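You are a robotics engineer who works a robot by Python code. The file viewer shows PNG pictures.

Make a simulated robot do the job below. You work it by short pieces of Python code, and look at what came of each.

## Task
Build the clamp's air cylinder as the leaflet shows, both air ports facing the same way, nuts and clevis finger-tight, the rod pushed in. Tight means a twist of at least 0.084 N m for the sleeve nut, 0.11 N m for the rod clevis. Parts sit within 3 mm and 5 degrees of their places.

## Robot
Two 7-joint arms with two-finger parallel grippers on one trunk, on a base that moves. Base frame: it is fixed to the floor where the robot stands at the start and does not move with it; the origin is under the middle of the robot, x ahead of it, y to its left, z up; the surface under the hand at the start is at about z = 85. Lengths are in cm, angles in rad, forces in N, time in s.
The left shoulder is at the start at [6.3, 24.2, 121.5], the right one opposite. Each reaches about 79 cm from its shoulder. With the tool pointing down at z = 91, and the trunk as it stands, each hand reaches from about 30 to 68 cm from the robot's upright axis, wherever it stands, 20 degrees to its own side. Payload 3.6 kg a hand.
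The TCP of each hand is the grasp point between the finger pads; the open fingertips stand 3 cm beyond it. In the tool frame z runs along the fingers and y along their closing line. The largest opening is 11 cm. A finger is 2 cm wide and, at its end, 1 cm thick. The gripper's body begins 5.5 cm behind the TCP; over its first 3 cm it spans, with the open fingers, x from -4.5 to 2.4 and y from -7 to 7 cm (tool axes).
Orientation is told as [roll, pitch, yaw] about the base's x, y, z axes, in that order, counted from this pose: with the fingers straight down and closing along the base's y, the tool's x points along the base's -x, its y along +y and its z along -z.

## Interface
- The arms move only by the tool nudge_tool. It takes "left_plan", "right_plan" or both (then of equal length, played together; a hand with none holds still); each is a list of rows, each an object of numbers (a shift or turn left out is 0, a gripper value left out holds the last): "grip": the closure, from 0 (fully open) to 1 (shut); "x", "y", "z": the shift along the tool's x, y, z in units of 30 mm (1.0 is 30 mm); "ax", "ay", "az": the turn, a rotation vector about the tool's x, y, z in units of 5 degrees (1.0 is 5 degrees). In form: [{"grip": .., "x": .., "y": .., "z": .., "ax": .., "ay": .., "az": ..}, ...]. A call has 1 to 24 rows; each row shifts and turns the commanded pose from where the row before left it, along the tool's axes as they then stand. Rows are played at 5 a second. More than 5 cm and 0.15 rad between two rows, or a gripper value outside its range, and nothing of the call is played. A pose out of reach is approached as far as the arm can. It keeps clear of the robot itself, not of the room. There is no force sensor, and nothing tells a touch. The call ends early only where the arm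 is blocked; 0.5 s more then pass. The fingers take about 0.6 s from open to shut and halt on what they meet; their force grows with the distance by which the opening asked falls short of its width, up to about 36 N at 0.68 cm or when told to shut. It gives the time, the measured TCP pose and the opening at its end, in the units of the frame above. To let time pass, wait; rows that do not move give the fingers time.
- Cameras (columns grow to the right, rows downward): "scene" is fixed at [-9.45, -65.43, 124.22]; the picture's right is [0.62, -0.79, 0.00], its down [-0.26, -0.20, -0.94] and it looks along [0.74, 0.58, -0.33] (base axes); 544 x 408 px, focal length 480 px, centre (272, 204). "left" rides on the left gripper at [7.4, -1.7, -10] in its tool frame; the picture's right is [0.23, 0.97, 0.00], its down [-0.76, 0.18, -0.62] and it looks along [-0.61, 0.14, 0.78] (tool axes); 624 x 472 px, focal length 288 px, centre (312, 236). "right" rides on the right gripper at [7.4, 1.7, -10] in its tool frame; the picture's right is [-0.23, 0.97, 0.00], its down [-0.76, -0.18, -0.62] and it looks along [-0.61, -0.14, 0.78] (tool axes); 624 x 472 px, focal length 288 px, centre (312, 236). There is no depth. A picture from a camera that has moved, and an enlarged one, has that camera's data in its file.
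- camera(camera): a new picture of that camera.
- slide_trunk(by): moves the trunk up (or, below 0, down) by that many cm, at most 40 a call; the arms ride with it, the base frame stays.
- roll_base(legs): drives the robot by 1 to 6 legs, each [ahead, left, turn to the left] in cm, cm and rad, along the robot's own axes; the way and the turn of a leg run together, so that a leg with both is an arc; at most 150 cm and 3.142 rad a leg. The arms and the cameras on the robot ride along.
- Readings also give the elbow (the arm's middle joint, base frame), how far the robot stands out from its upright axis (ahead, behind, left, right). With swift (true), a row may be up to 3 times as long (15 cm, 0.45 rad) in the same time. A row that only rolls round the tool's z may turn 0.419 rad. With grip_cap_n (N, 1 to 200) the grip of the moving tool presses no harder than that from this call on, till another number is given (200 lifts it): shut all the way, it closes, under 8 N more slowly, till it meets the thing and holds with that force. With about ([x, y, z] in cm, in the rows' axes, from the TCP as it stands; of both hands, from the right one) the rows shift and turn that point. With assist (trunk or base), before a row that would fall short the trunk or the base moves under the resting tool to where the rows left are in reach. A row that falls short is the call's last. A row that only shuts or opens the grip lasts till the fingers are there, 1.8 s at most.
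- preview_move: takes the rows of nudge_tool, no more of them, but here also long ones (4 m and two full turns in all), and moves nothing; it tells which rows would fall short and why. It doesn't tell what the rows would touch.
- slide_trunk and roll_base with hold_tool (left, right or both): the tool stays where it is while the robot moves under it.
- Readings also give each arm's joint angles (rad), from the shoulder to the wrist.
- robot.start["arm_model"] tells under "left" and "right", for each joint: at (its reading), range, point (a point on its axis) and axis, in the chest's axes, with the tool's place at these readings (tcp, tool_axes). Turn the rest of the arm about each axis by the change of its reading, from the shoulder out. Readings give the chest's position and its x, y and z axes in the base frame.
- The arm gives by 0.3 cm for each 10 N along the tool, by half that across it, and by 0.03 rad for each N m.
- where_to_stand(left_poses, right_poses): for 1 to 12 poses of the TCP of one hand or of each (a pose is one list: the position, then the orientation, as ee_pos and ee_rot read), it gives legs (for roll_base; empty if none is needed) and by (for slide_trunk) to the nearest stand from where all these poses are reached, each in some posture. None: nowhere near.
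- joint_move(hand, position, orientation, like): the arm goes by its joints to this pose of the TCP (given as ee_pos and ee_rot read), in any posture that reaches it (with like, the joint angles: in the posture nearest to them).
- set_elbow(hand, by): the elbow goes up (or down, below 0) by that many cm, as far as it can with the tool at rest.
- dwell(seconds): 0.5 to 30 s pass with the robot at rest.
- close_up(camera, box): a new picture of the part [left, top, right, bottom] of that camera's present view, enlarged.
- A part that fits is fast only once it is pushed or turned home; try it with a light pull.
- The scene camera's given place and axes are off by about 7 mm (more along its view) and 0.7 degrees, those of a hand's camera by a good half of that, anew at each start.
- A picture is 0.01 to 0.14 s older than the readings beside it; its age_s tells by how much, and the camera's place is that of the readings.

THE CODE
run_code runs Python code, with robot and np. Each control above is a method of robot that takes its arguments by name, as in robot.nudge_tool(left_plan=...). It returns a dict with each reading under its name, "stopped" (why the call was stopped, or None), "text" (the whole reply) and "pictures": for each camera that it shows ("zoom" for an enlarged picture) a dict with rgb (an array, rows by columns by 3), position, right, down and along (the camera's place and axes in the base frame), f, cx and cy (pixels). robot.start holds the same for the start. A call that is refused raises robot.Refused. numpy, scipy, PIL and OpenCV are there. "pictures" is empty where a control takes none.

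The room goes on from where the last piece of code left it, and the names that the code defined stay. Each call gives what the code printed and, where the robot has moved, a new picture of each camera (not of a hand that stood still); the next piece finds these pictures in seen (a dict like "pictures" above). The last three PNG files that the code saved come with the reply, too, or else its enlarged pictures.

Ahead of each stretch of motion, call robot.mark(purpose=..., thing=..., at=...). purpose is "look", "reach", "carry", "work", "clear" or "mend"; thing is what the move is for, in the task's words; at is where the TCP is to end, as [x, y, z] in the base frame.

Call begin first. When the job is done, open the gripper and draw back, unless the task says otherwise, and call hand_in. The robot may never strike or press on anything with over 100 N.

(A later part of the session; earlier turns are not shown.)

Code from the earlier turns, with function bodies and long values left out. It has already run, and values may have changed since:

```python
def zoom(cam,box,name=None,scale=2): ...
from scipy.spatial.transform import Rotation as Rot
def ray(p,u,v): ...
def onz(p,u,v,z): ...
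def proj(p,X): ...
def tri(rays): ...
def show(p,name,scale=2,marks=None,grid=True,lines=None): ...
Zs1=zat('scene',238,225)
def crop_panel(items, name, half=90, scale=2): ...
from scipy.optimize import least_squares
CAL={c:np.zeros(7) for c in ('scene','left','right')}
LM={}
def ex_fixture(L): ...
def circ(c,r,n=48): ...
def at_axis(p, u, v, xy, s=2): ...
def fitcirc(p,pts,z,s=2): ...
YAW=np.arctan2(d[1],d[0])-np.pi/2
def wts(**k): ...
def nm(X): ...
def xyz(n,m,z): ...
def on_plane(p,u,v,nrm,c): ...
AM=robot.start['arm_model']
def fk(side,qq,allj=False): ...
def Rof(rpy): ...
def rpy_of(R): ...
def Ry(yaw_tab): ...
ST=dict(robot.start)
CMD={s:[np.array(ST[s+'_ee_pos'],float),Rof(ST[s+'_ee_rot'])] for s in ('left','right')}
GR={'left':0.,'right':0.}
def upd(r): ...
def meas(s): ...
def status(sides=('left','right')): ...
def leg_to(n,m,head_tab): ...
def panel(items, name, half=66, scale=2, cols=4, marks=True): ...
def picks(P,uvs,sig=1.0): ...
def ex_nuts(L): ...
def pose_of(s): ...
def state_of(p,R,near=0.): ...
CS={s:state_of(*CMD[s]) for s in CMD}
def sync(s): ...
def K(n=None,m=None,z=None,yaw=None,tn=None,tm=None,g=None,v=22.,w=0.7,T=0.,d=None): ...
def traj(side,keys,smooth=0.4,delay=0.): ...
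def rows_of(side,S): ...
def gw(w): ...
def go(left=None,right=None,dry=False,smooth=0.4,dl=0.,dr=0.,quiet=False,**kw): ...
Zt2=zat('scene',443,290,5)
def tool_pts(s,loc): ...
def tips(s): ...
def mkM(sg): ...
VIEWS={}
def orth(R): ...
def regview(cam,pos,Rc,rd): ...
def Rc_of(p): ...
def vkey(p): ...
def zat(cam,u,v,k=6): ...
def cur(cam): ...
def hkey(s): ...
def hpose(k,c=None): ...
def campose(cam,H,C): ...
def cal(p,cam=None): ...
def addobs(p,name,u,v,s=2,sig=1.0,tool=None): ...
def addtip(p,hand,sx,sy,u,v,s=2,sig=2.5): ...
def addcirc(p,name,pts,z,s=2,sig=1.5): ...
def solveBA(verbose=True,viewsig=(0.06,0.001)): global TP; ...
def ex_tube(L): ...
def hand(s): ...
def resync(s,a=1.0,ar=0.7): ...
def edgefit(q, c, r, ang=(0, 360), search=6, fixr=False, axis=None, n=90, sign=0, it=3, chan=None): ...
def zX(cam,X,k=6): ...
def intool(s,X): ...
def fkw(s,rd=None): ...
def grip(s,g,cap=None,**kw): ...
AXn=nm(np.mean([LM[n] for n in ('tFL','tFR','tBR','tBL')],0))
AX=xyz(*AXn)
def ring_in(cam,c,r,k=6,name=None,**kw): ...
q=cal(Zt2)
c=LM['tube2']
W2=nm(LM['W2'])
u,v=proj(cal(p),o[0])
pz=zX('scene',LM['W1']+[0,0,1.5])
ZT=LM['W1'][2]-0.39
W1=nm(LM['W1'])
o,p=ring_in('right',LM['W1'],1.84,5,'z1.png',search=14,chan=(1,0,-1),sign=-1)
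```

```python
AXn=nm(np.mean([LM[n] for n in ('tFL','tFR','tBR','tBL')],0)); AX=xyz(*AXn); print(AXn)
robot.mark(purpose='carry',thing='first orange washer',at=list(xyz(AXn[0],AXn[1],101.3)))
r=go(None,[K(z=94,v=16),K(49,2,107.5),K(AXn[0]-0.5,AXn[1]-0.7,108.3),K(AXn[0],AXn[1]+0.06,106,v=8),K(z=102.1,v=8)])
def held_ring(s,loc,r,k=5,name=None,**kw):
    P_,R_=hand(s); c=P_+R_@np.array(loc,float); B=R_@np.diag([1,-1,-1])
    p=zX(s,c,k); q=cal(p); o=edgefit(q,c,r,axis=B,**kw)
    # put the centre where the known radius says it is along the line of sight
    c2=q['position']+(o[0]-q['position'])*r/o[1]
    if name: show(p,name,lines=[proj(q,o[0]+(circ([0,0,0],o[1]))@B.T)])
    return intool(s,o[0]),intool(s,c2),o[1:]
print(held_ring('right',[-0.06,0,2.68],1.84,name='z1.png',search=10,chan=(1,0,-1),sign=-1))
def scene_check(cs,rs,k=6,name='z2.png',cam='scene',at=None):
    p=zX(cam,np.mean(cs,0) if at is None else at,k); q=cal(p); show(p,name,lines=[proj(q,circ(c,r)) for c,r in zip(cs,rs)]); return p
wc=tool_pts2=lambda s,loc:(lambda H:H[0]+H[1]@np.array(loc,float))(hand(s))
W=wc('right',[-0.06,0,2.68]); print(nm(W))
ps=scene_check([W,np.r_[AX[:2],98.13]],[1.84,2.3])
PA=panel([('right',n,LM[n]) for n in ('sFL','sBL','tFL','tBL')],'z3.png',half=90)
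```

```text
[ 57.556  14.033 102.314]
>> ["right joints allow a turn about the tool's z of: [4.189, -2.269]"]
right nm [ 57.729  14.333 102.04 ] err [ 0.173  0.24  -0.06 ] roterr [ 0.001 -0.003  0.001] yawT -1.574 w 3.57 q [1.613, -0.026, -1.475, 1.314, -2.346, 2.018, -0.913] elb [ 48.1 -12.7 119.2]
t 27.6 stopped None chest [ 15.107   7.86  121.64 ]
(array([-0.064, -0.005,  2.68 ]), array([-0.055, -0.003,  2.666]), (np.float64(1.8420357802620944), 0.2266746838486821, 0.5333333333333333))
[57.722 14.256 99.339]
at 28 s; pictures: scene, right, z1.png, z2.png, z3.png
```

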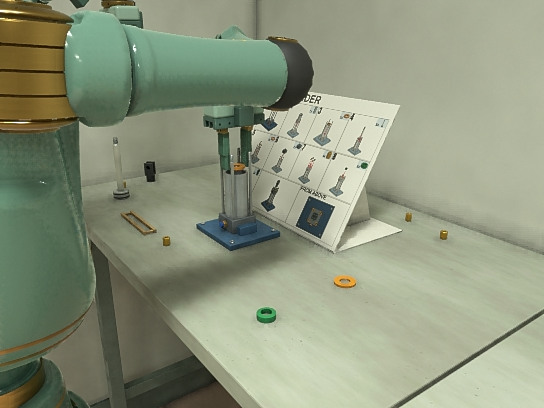

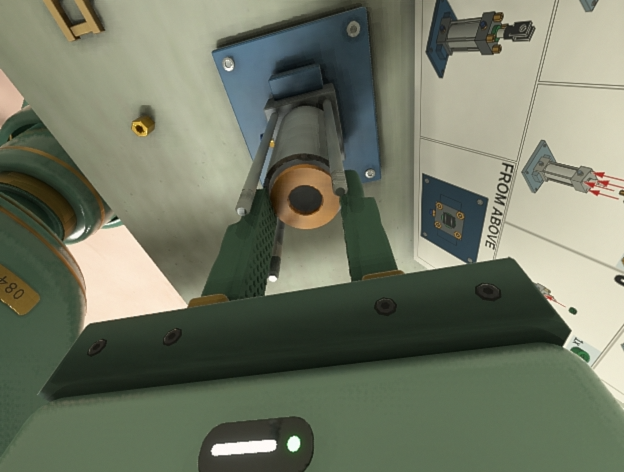

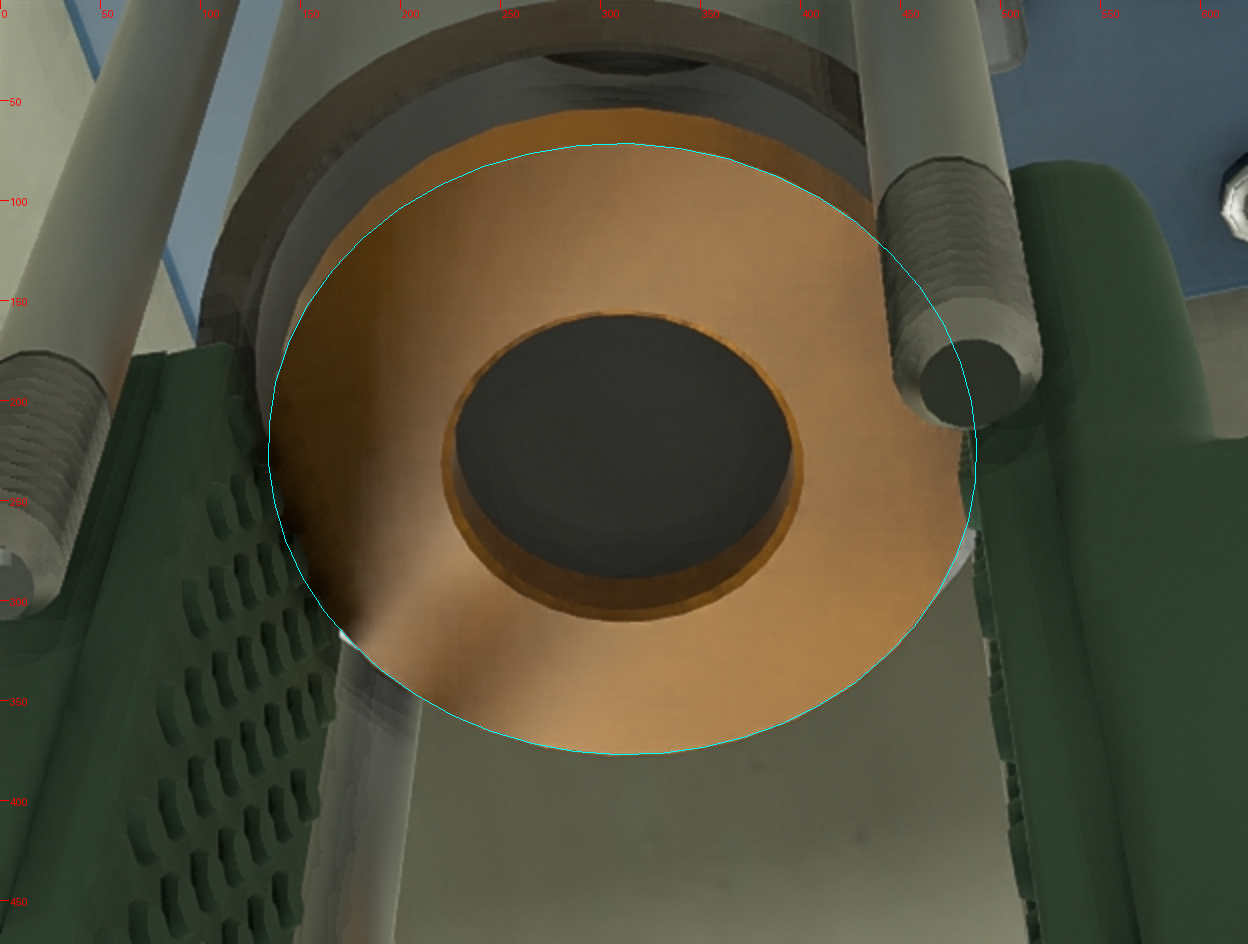

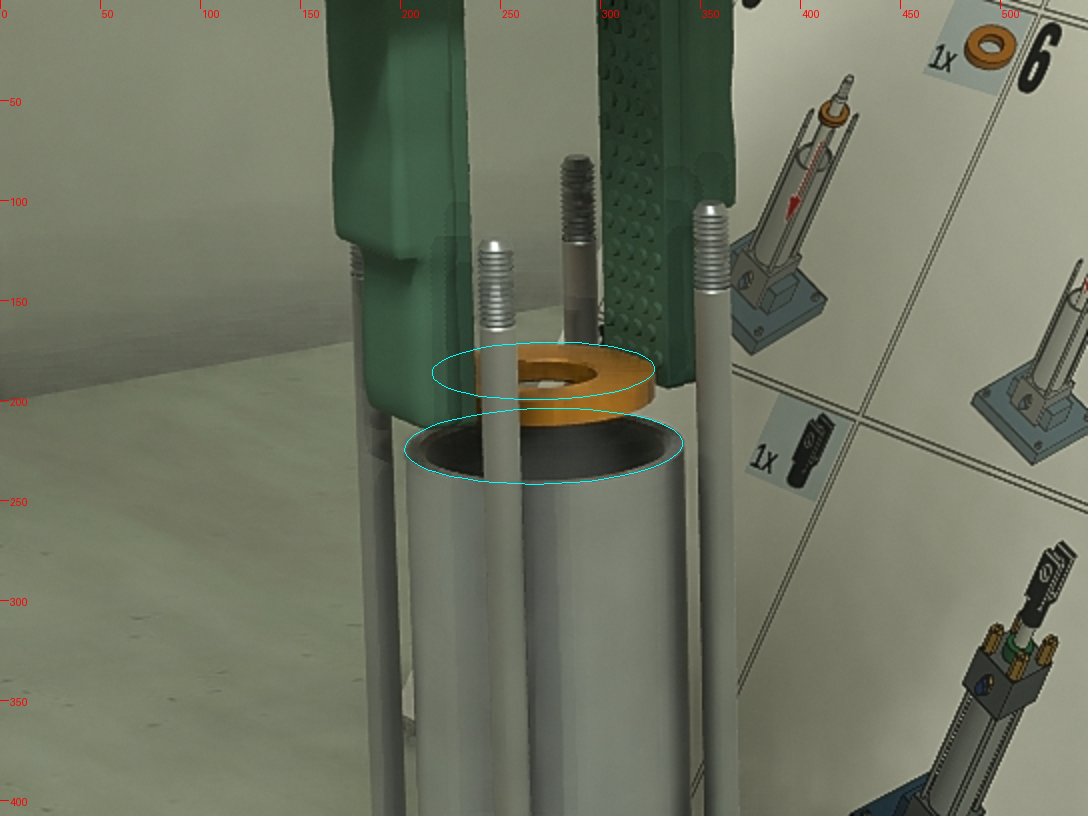

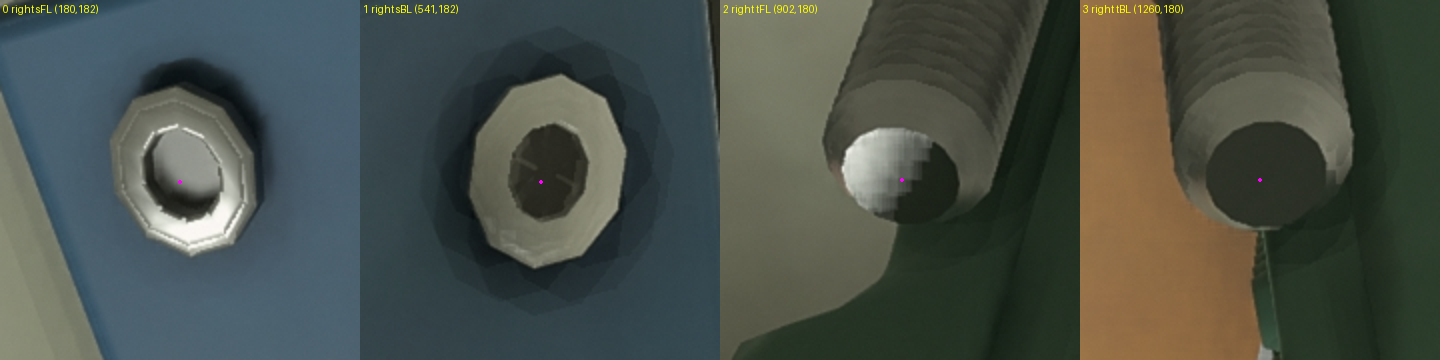

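```python
picks(PA,[(184,172),(548,171),(900,175),(1266,174)])
solveBA(verbose=0); AXn=nm(np.mean([LM[n] for n in ('tFL','tFR','tBR','tBL')],0)); AX=xyz(*AXn); print(AXn)
CUM={'left':np.zeros(3),'right':np.zeros(3)}; CUML={}
def resync(s,name=None,ar=0.5):
    P,R=hand(s); e=Rot.from_matrix(R@CMD[s][1].T).as_rotvec(); d=P-CMD[s][0]
    print('resync',s,nm(d),(e*1000).round(1))
    CUM[s]=CUM[s]+d; CMD[s]=[P.copy(),Rot.from_rotvec(ar*e).as_matrix()@CMD[s][1]]; CS[s]=state_of(*CMD[s],near=CS[s][5])
    if name: CUML[s,name]=CUM[s].copy()
def usecum(s,name):
    d=CUML[s,name]-CUM[s]; CUM[s]=CUM[s]+d; CMD[s][0]=CMD[s][0]+d; CS[s]=state_of(*CMD[s],near=CS[s][5])
CUML['right','near']=np.zeros(3)
resync('right','fix')
W=nm(wc('right',[-0.06,0,2.68])); d=np.r_[AXn[:2]-W[:2],98.64-W[2]]; print(d)
r=go(None,[K(d=d,v=2.5)],smooth=0.2)
W=wc('right',[-0.06,0,2.68]); print(nm(W))
ps=scene_check([W,np.r_[AX[:2],98.13]],[1.84,2.3])
print(held_ring('right',[-0.06,0,2.68],1.84,k=4,name='z1.png',search=10,chan=(1,0,-1),sign=-1))
```

```text
[ 57.564  14.036 102.311]
resync right [ 0.15   0.195 -0.106] [ 0.2 -1.4  1.8]
[-0.142 -0.19  -0.674]
>> ["right joints allow a turn about the tool's z of: [4.189, -2.269]"]
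right nm [ 57.443  13.893 101.37 ] err [-0.122 -0.204  0.05 ] roterr [ 0.    -0.002  0.001] yawT -1.574 w 3.57 q [1.6, -0.016, -1.48, 1.332, -2.349, 2.009, -0.901] elb [ 48.2 -13.1 118.6]
t 28.6 stopped None chest [ 15.138   7.859 121.64 ]
[57.435 13.9   98.713]
(array([-0.06 , -0.002,  2.68 ]), array([-0.076, -0.007,  2.706]), (np.float64(1.8362889076190376), 0.2438069298683293, 0.6111111111111112))
at 29 s; pictures: scene, right, z2.png, z1.png
```

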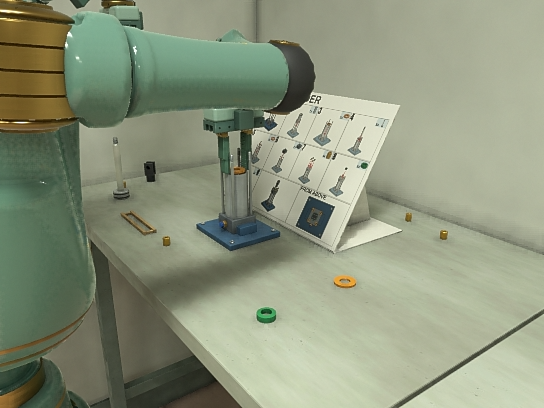

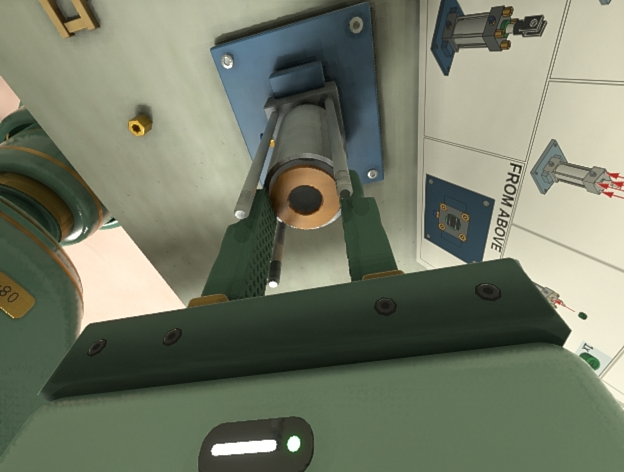

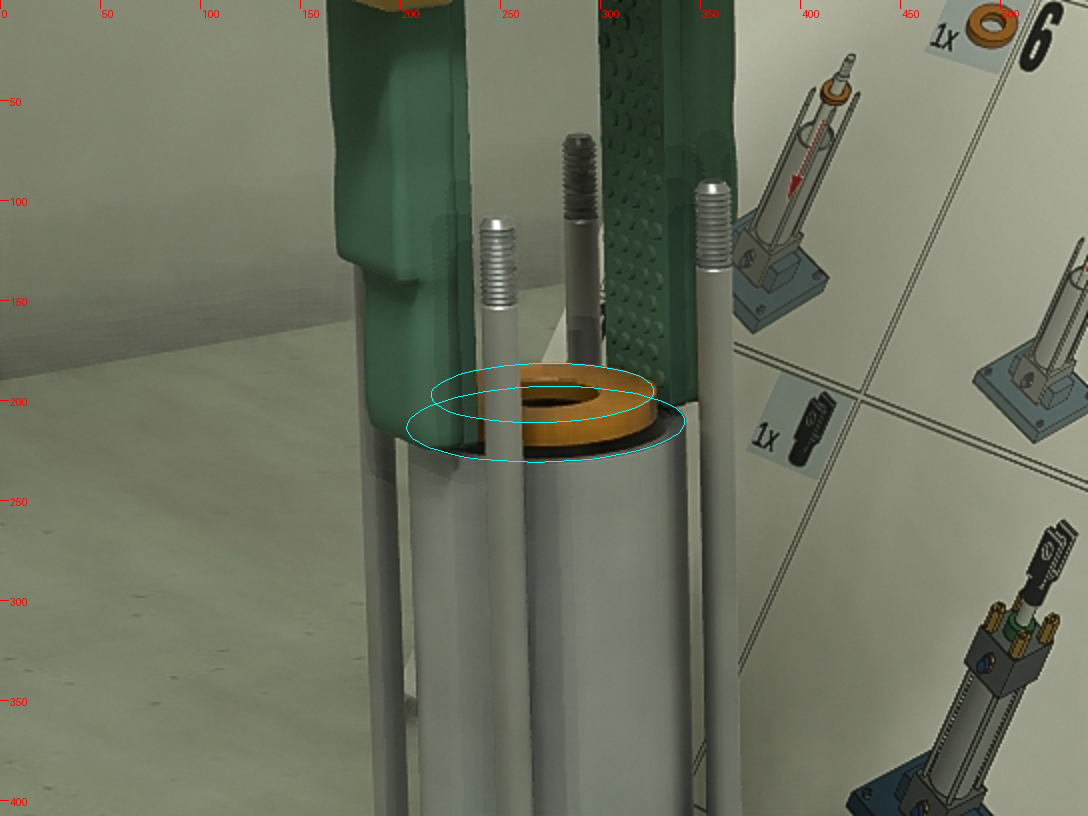

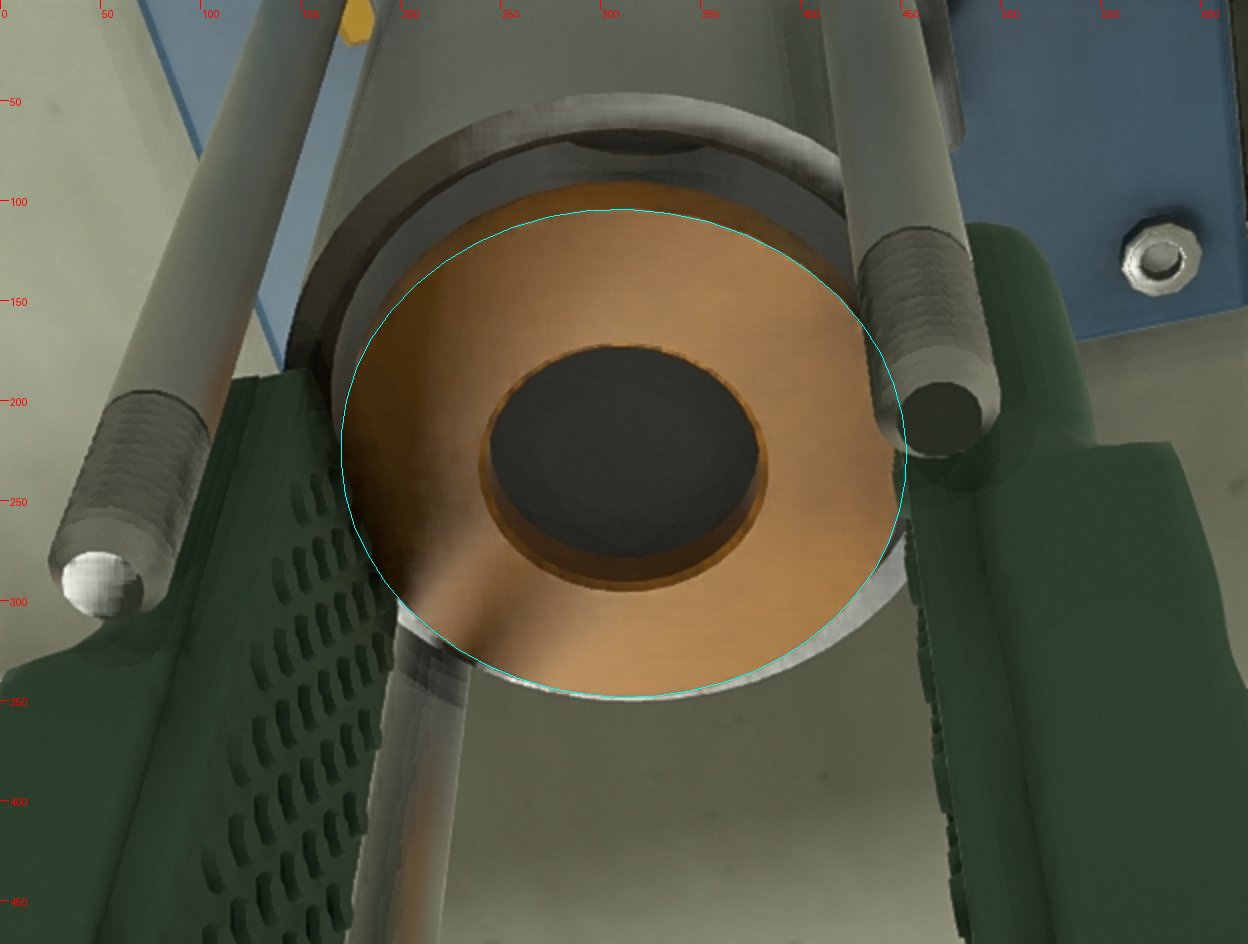

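```python
def refine_view(p,obs,s=2,store=True):
    # obs: list of (landmark name or X, u, v); refines this hand view only
    cam=p['cam']; k=vkey(p)
    X=np.array([LM[o[0]] if isinstance(o[0],str) else o[0] for o in obs]); xy=np.array([[(o[1]/s-p['cx'])/p['f'],(o[2]/s-p['cy'])/p['f']] for o in obs])
    def f(c):
        P,R=campose(cam,hpose(k,c),CAL[cam]); d=(X-P)@R
        return np.r_[((d[:,:2]/d[:,2:]*(1+CAL[cam][6])-xy)*d[:,2:]).ravel()/0.015,c[:3]/0.06,c[3:]/0.001]
    sol=least_squares(f,np.zeros(6),x_scale=[.05]*3+[.001]*3); VIEWS[k]['c']=sol.x
    print('view corr',nm(sol.x[:3]),(sol.x[3:]*1e3).round(1),'res',(sol.fun[:-6]*0.015).round(3))
    if store:
        for o in obs:
            if isinstance(o[0],str): addobs(p,o[0],o[1],o[2],s,sig=1.5)
P_,R_=hand('right'); p=zX('right',P_+R_@np.array([-0.06,0,2.68]),4)
print(proj(cal(p),[LM['tFL'],LM['tBL'],LM['sBR']])*2)
refine_view(p,[('tFL',102,585),('tBL',941,419),('sBR',1161,259)])
W=nm(wc('right',[-0.065,0,2.68])); print(W,AXn)
```

```text
[[ 116.439  561.497]
 [ 957.608  393.4  ]
 [1169.607  251.361]]
view corr [ 0.098  0.077 -0.044] [-0.9 -0.3  0.1] res [-0.001 -0.006 -0.003 -0.009  0.009  0.008]
[57.535 13.97  98.669] [ 57.564  14.036 102.311]
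at 29 s; pictures: 261_zoom.png
```

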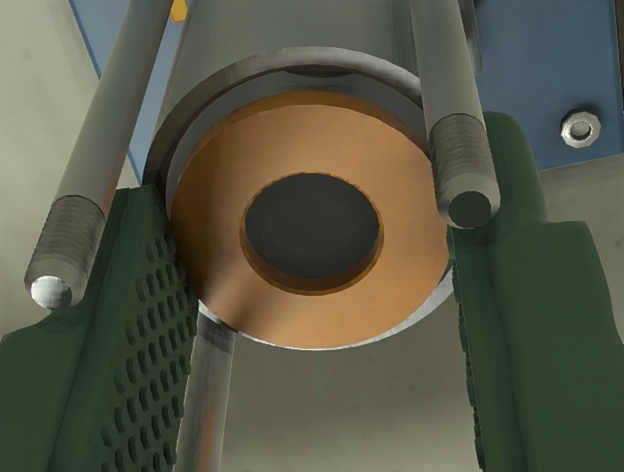

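```python
resync('right','fix')
robot.mark(purpose='clear',thing='first orange washer',at=list(xyz(AXn[0],AXn[1],108)))
grip('right',gw(5.4))
show(zX('right',np.r_[AX[:2],95],3),'z1.png'); show(zX('scene',np.r_[AX[:2],97]),'z2.png')
```

```text
resync right [-0.031 -0.06   0.029] [-0.3 -1.1  1.1]
grip right 5.44 t 29.3 None
at 29 s; pictures: scene, right, z1.png, z2.png
```

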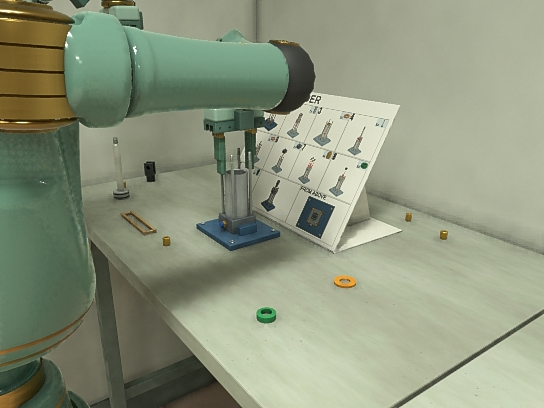

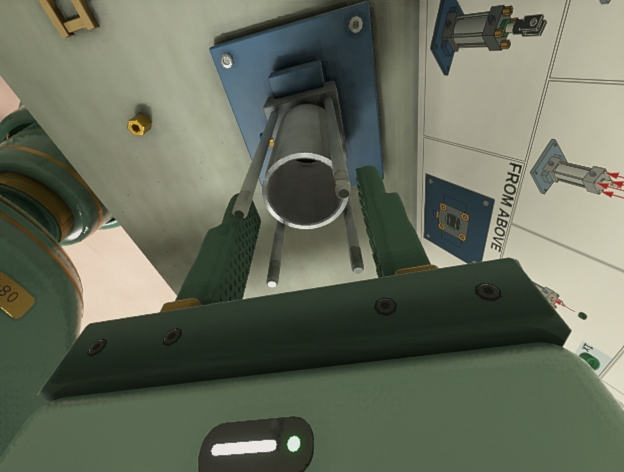

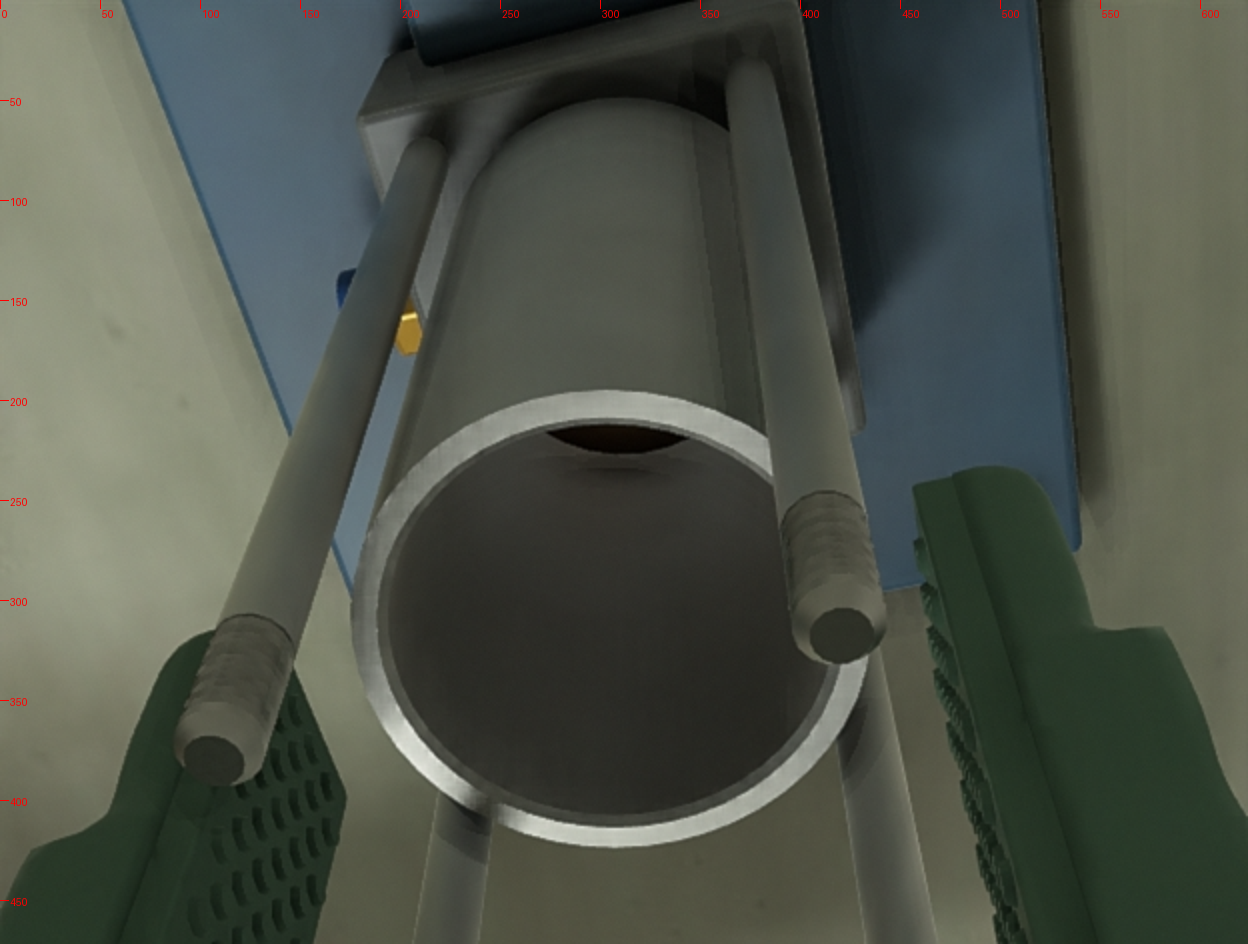

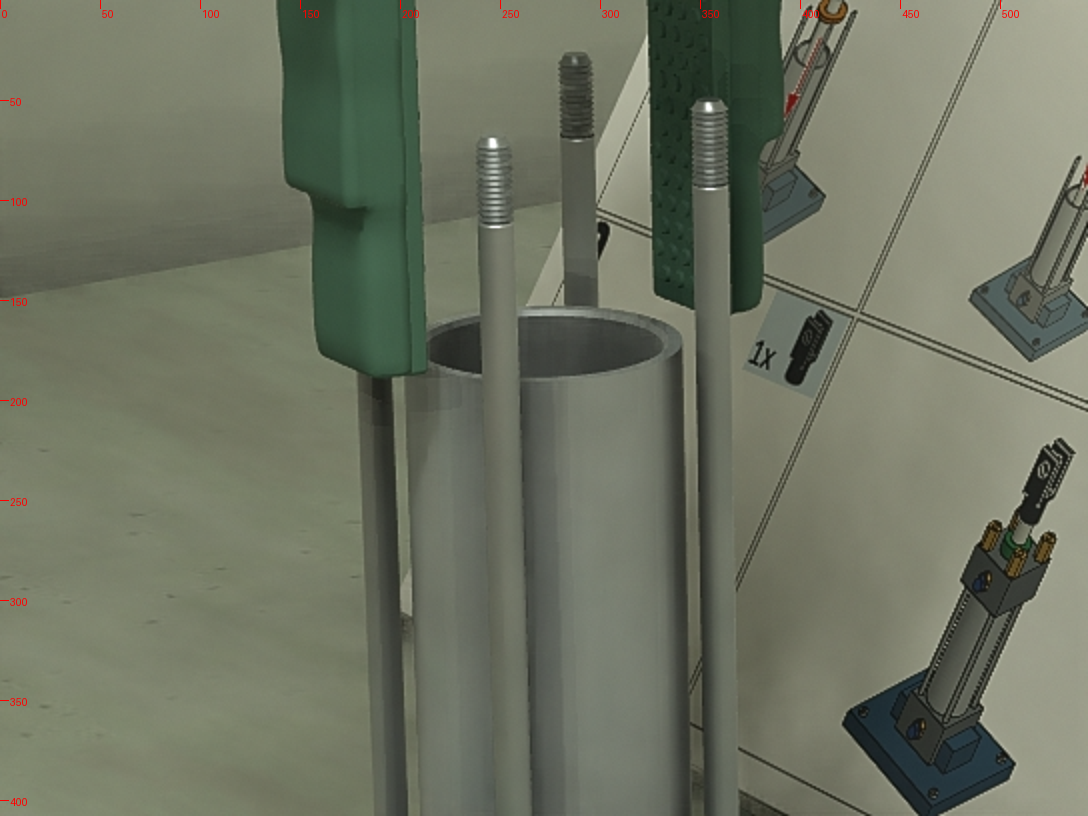

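```python
def chest(rd=None):
    rd=rd or ST; return np.array(rd['chest position'],float),orth(np.array(rd['chest axes']).T)
def elbow_of(s,q,ch=None):
    c,C=ch or chest(); p,R,pts=fk(s,q,True); return c+C@pts[3],c+C@pts[5]
print(nm(elbow_of('left',ST['left_joint angles'])[0]),nm(ST['left_elbow']))
def ik(s,state,q0,elbz=None,ch=None,we=0.05):
    c,C=ch or chest(); P,R=pose_of(state); lo,hi=np.array(AM[s]['range']).T
    def f(q):
        p,Rr,pts=fk(s,q,True); e=[c+C@p-P,30*Rot.from_matrix((C@Rr)@R.T).as_rotvec(),0.02*(q-q0)]
        if elbz is not None: e.append([we*((c+C@pts[3])[2]-elbz)])
        return np.concatenate(e)
    sol=least_squares(f,np.clip(q0,lo+1e-3,hi-1e-3),bounds=(lo,hi)); return sol.x,np.linalg.norm(sol.fun[:6]),nm(elbow_of(s,sol.x,ch)[0])
q0=np.array(ST['left_joint angles'])
for st in ([46,39,119,0,0,0],[46.1,50.7,99,0,0,0],[46.1,50.7,119,0,0,0],[57.6,14,117,0,0,0],[57.6,14,104,0,0,0]):
    for ez in (120,130,138,145): 
        q,e,el=ik('left',st,q0,ez); print(st[:3],ez,q.round(2),round(e,2),el.round(1))
```

```text
[ 27.362  60.231 130.568] [ 27.461  59.97  130.99 ]
[46, 39, 119] 120 [ 2.37  1.22 -1.75  2.14  2.86 -2.3   1.81] 0.06 [ 28.2  60.2 129.5]
[46, 39, 119] 130 [ 2.43  1.21 -1.81  2.14  2.85 -2.27  1.78] 0.0 [ 28.   60.2 130. ]
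[46, 39, 119] 138 [ 2.97  1.06 -2.48  2.14  2.75 -1.89  1.42] 0.0 [ 24.5  58.3 136.8]
[46, 39, 119] 145 [ 2.97  1.06 -2.48  2.14  2.75 -1.89  1.42] 0.03 [ 24.5  58.3 136.9]
[46.1, 50.7, 99] 120 [ 2.57  1.58 -2.57  2.12  2.06 -1.78  1.1 ] 0.0 [ 20.2  63.2 120.9]
[46.1, 50.7, 99] 130 [-0.09  1.89 -0.11  2.12  2.05 -1.33  0.92] 0.0 [ 22.2  61.8 130. ]
[46.1, 50.7, 99] 138 [-0.21  2.23 -0.23  2.12  2.16 -0.9   0.68] 0.0 [ 26.2  57.1 138. ]
[46.1, 50.7, 99] 145 [-0.35  2.57 -0.36  2.12  2.55 -0.53  0.21] 0.0 [ 31.4  49.8 142.9]
[46.1, 50.7, 119] 120 [ 2.88  1.41 -2.31  1.97  2.86 -2.47  1.52] 0.04 [ 21.9  62.4 127.3]
[46.1, 50.7, 119] 130 [ 2.97  1.39 -2.4   1.97  2.84 -2.43  1.48] 0.01 [ 21.6  62.4 127.9]
[46.1, 50.7, 119] 138 [ 2.97  1.39 -2.41  1.96  2.84 -2.43  1.48] 0.04 [ 21.6  62.4 127.9]
[46.1, 50.7, 119] 145 [ 2.97  1.39 -2.41  1.96  2.84 -2.43  1.48] 0.07 [ 21.7  62.3 128. ]
[57.6, 14, 117] 120 [ 1.68  0.27 -1.08  1.57  2.86 -2.86  2.6 ] 0.01 [ 48.   37.7 122.5]
[57.6, 14, 117] 130 [ 1.97  0.35 -1.48  1.57  2.6  -2.19  2.03] 0.0 [ 46.3  40.  130. ]
[57.6, 14, 117] 138 [ 2.3   0.31 -1.93  1.57  2.68 -1.74  1.66] 0.0 [ 42.9  38.9 138. ]
[57.6, 14, 117] 145 [ 2.52  0.19 -2.25  1.57  2.86 -1.48  1.38] 0.01 [ 39.7  35.6 143. ]
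[57.6, 14, 104] 120 [ 1.63  0.38 -1.45  1.69  2.23 -2.07  2.  ] 0.0 [ 47.2  40.9 120. ]
[57.6, 14, 104] 130 [ 2.01  0.34 -1.93  1.69  2.31 -1.54  1.71] 0.0 [ 46.3  39.7 130. ]
[57.6, 14, 104] 138 [ 2.32  0.15 -2.35  1.69  2.56 -1.13  1.37] 0.0 [ 43.7  34.5 138. ]
[57.6, 14, 104] 145 [ 2.45 -0.01 -2.57  1.69  2.83 -0.94  1.1 ] 0.01 [ 41.5  29.9 141.1]
at 29 s; pictures: none, as the robot has not moved
```

```python
r=go(None,[K(z=108.5,v=16),K(56.5,8.3,109.5,v=14)])
p=zX('right',np.r_[AX[:2],90],6); q=cal(p); show(p,'z1.png',lines=[proj(q,circ(np.r_[AX[:2],89.96],1.84))])
```

```text
>> ["right joints allow a turn about the tool's z of: [4.189, -2.094]"]
right nm [ 56.342   8.225 109.4  ] err [-0.158 -0.075 -0.1  ] roterr [ 0.001 -0.001 -0.   ] yawT -1.574 w 5.44 q [1.751, 0.171, -1.414, 1.55, -2.271, 2.159, -0.939] elb [ 47.9 -19.1 123.7]
t 31.3 stopped None chest [ 15.157   7.865 121.59 ]
at 31 s; pictures: scene, right, z1.png
```

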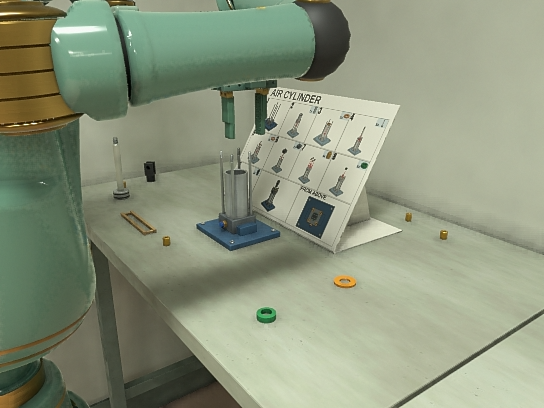

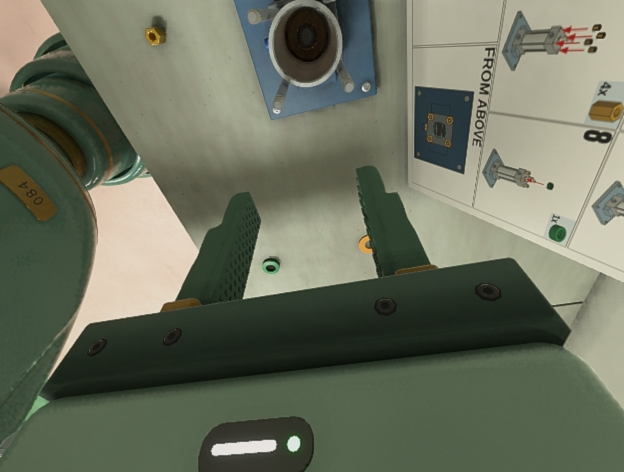

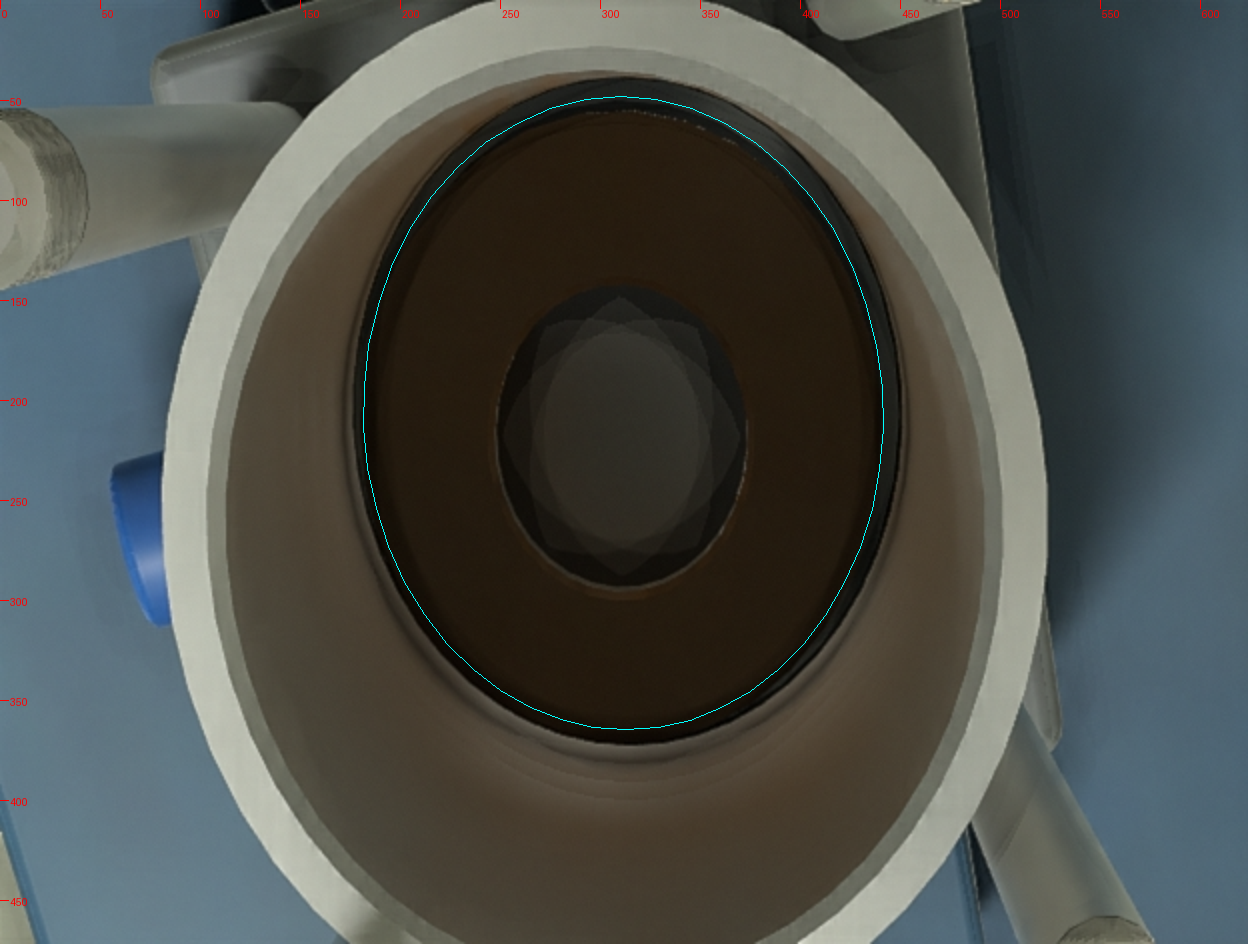

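```python
PS=nm(LM['ptop']); W2=nm(LM['W2']); print(PS,W2)
robot.mark(purpose='reach',thing='piston with rod',at=list(xyz(PS[0],PS[1],98.7)))
def base_to(n,m,h,**kw):
    leg=leg_to(n,m,h); r=robot.roll_base(legs=[leg],**kw); upd(r)
    x,y,hh=ST['robot x, y, heading']; print('base',nm([x,y,0]),hh-YAW,r['stopped'],ST['stands out'])
    for s in CMD:
        P,R=hand(s); CMD[s]=[P,R]; CS[s]=state_of(P,R,near=CS[s][5]); CUM[s]=np.zeros(3)
    return r
r=base_to(11,2.3,0.12); status()
lk=[K(PS[0],PS[1],108,yaw=0,tn=0,tm=0,g=gw(4.5),v=16),K(z=104.5,v=10)]
rk=[K(58,-8,105,yaw=-np.pi/2,tn=0,tm=0,g=gw(5.6)),K(W2[0],W2[1],94),K(z=89.2,v=10)]
r=go(lk,rk,dry=True)
```

```text
[ 46.129  50.67  100.379] [ 60.592 -14.545  85.364]
base [10.904  2.062  0.   ] 0.1159347702891152 None [51.5, 31.7, 59.5, 32.6]
left nm [ 41.94   38.214 119.02 ] err [-0.025  0.077  0.024] roterr [-0.001 -0.     0.   ] yawT 0.12 w 10.97 q [2.508, 1.213, -1.906, 2.136, 2.84, -2.241, 1.731] elb [ 21.   56.1 130.7]
right nm [ 56.051   8.607 109.56 ] err [-0.021  0.062  0.07 ] roterr [-0.002  0.001 -0.001] yawT -1.45 w 5.44 q [1.751, 0.171, -1.414, 1.548, -2.269, 2.161, -0.941] elb [ 51.4 -19.6 123.4]
t 32.8 stopped None chest [ 15.163   2.828 121.66 ]
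rows 12 every row is in reach
at 33 s; pictures: scene, right, left
```

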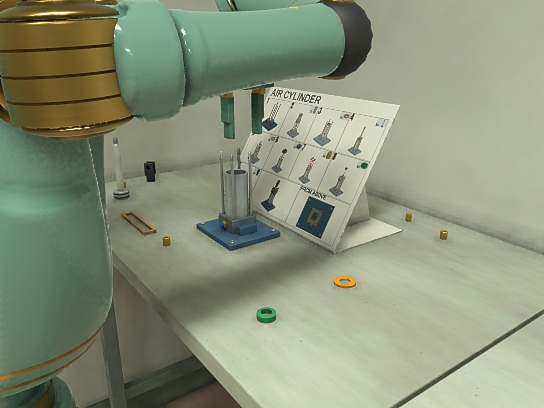

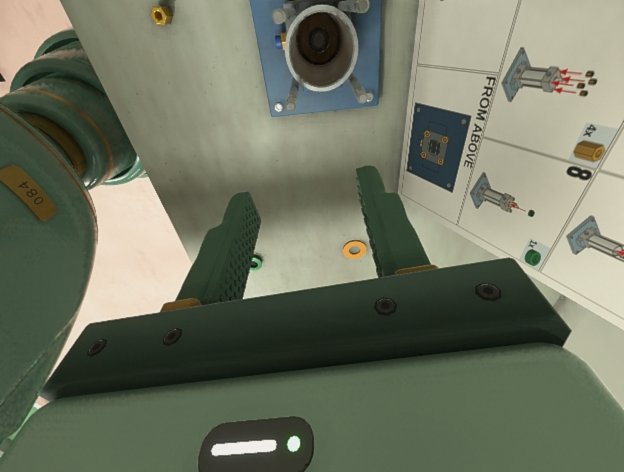

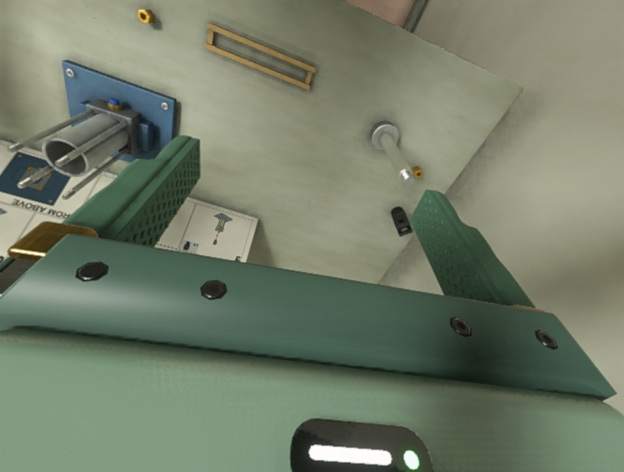

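```python
r=go(lk,rk); print(ST['stands out'])
o,p=ring_in('right',LM['W2'],1.84,5,'z1.png',search=20,chan=(1,0,-1),sign=-1); print(nm(o[0]),o[1:],intool('right',o[0]))
pl=zX('left',LM['ptop']-[0,0,2],3); q=cal(pl); show(pl,'z2.png',lines=[proj(q,circ(LM['ptop'],0.5)),proj(q,circ(LM['ptop']-[0,0,13.8],1.98))])
```

```text
>> ["left joints allow a turn about the tool's z of: [4.014, -2.094]", "right joints allow a turn about the tool's z of: [4.363, -2.094]"]
left nm [ 45.99   50.633 104.5  ] err [-0.139 -0.038  0.   ] roterr [ 0.     0.004 -0.   ] yawT -0.0 w 4.49 q [2.061, 1.417, -1.901, 1.911, 2.262, -1.936, 0.995] elb [ 18.   58.2 123. ]
right nm [ 60.467 -14.847  89.22 ] err [-0.126 -0.302  0.02 ] roterr [ 0.     0.001 -0.001] yawT -1.572 w 5.53 q [1.333, 0.801, -1.497, 1.747, -2.377, 1.721, -1.023] elb [ 44.7 -38.6 112.9]
t 36.1 stopped None chest [ 15.224   2.867 121.43 ]
[53.3, 31.7, 61.1, 51.3]
[ 60.531 -14.563  85.364] (np.float64(1.8438916335219617), 0.24544910446988966, 1.0) [0.265 0.028 3.891]
at 36 s; pictures: scene, right, left, z1.png, z2.png
```

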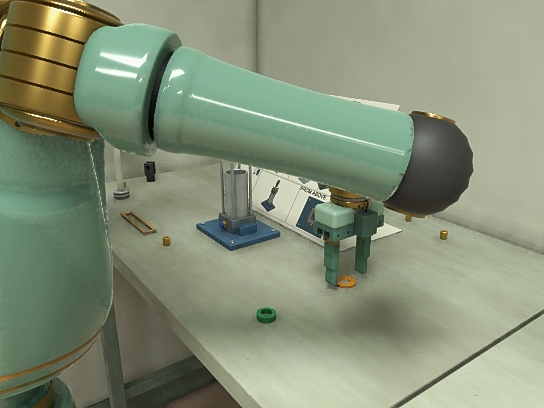

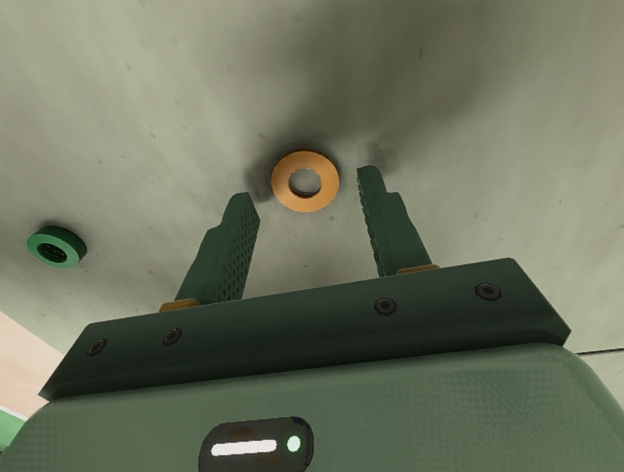

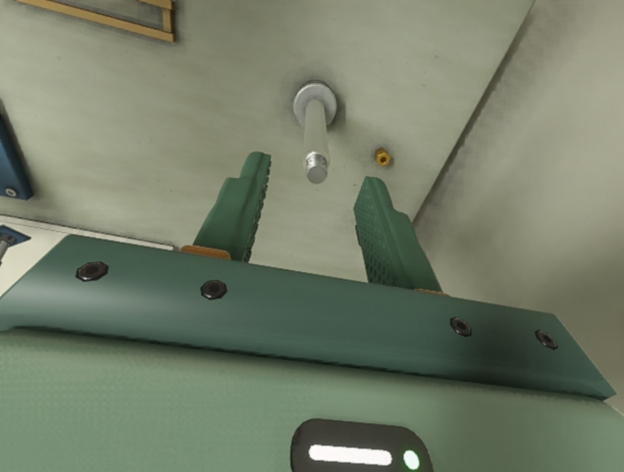

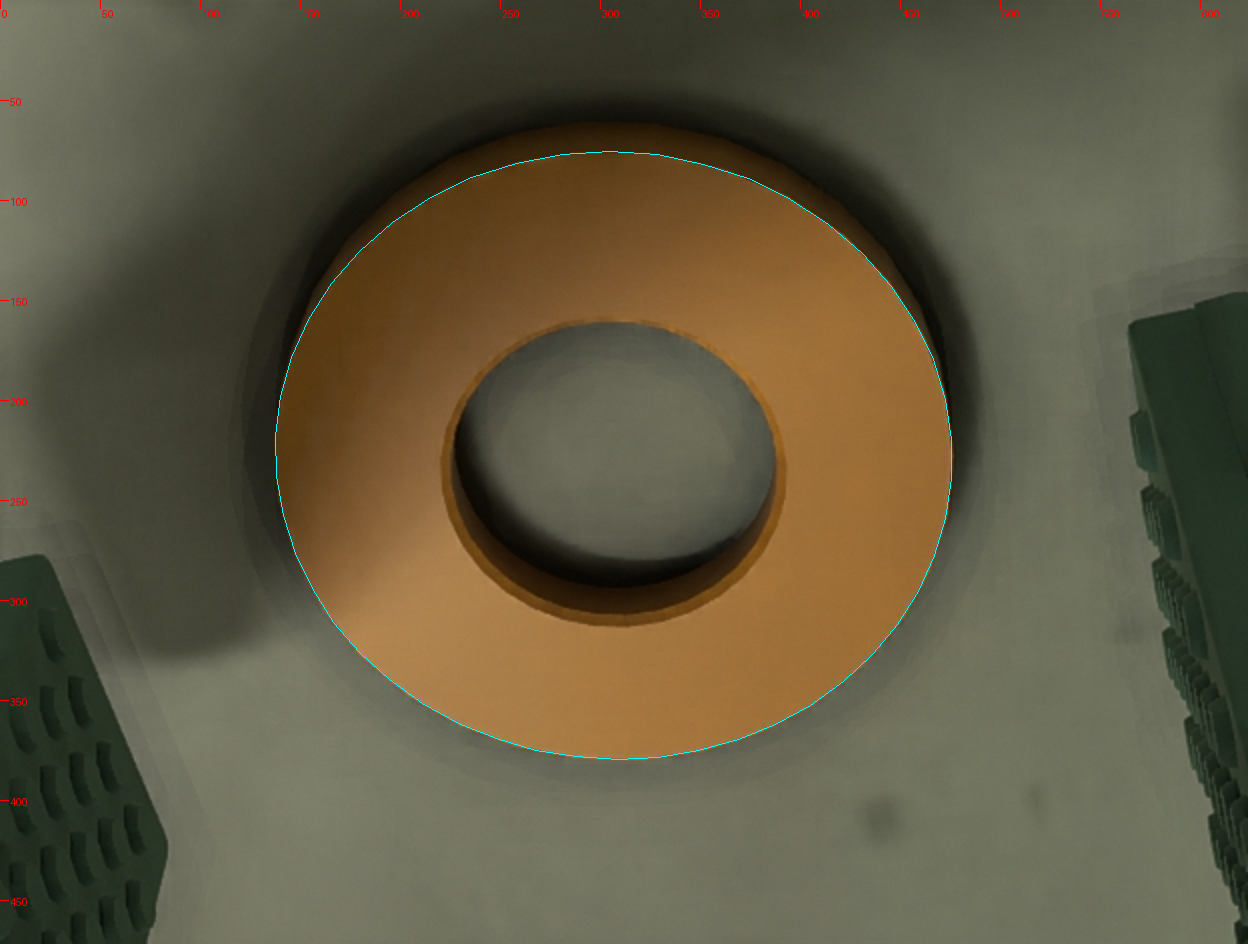

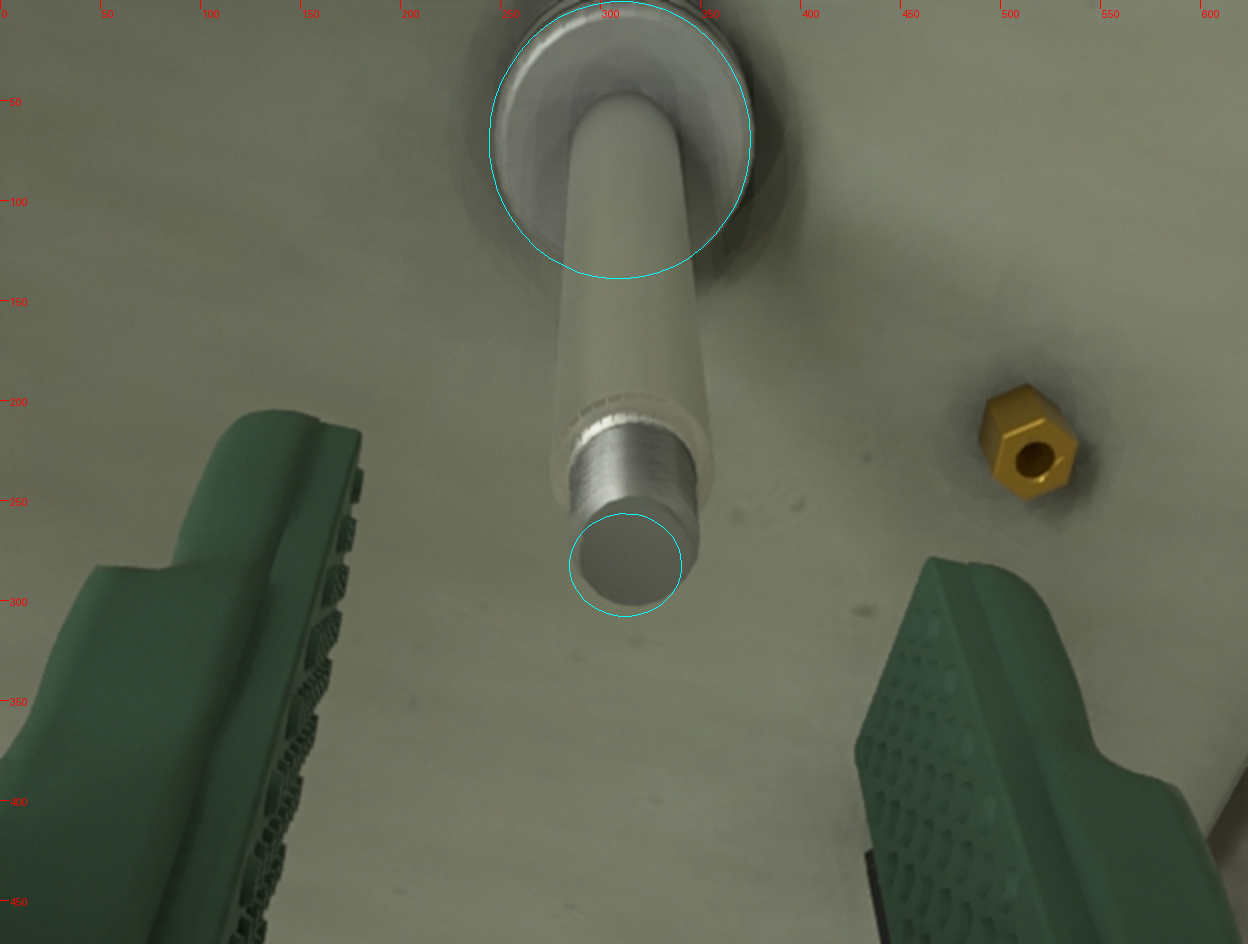

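```python
refine_view(pl,[('ptop',632,556),('NC',1036,459)])
u,v=proj(cal(p),o[0]); refine_view(p,[('W2',u,v)],s=1)
resync('left'); resync('right')
PS=nm(LM['ptop']); W2=nm(LM['W2'])
r=go([K(PS[0],PS[1],103.5,tn=0,tm=0,v=8),K(z=98.6,v=9,g=gw(3.2))],[K(W2[0],W2[1],ZT+3.01+0.05,g=gw(4.6),v=2)])
r=robot.nudge_tool(left_plan=[dict(grip=1.0)],right_plan=[dict(grip=1.0)],grip_cap_n=14); upd(r); GR['left']=GR['right']=1.0; status()
print(held_ring('right',[-0.0,0,2.68],1.84,name='z1.png',search=10,chan=(1,0,-1),sign=-1))
pl=zX('left',LM['ptop']-[0,0,4],2.5); q=cal(pl); show(pl,'z2.png',lines=[proj(q,circ(LM['ptop'],0.5)),proj(q,circ(LM['ptop']-[0,0,13.8],1.98))])
```

```text
view corr [ 0.1   -0.037  0.009] [-0.6 -0.2 -0.3] res [ 0.005  0.004 -0.008  0.001]
view corr [ 0.056  0.01  -0.014] [-0.  -0.1 -0. ] res [ 0.003 -0.002]
resync left [-0.119 -0.112  0.009] [-0.1  3.8 -0.7]
resync right [-0.029 -0.274  0.041] [ 0.6  1.1 -0.1]
>> ["left joints allow a turn about the tool's z of: [3.84, -2.094]", "right joints allow a turn about the tool's z of: [4.363, -2.094]"]
left nm [46.086 50.588 98.6  ] err [-0.043 -0.082  0.   ] roterr [ 0.002 -0.002  0.001] yawT 0.001 w 3.19 q [1.913, 1.407, -1.93, 1.901, 2.079, -1.709, 0.892] elb [ 18.5  58.2 121.9]
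right nm [ 60.469 -14.293  88.03 ] err [-0.123  0.252 -0.009] roterr [-0.001  0.003 -0.001] yawT -1.572 w 4.59 q [1.312, 0.782, -1.503, 1.728, -2.388, 1.7, -1.009] elb [ 44.8 -37.8 112.4]
t 38.1 stopped None chest [ 15.224   2.867 121.43 ]
left nm [46.243 50.656 98.51 ] err [ 0.115 -0.014 -0.09 ] roterr [0.002 0.003 0.001] yawT 0.001 w 1.57 q [1.925, 1.4, -1.953, 1.892, 2.077, -1.698, 0.885] elb [ 18.5  58.2 122.3]
right nm [ 60.504 -14.304  88.01 ] err [-0.089  0.241 -0.029] roterr [ 0.002 -0.    -0.001] yawT -1.572 w 3.54 q [1.283, 0.778, -1.47, 1.724, -2.41, 1.714, -1.023] elb [ 44.5 -38.2 112.1]
t 39.5 stopped None chest [ 15.266   2.9   121.66 ]
(array([-0.012,  0.061,  2.68 ]), array([0.035, 0.074, 2.6  ]), (np.float64(1.851447198186739), 1.0981398932123714, 0.25555555555555554))
at 40 s; pictures: scene, right, left, z1.png, z2.png
```

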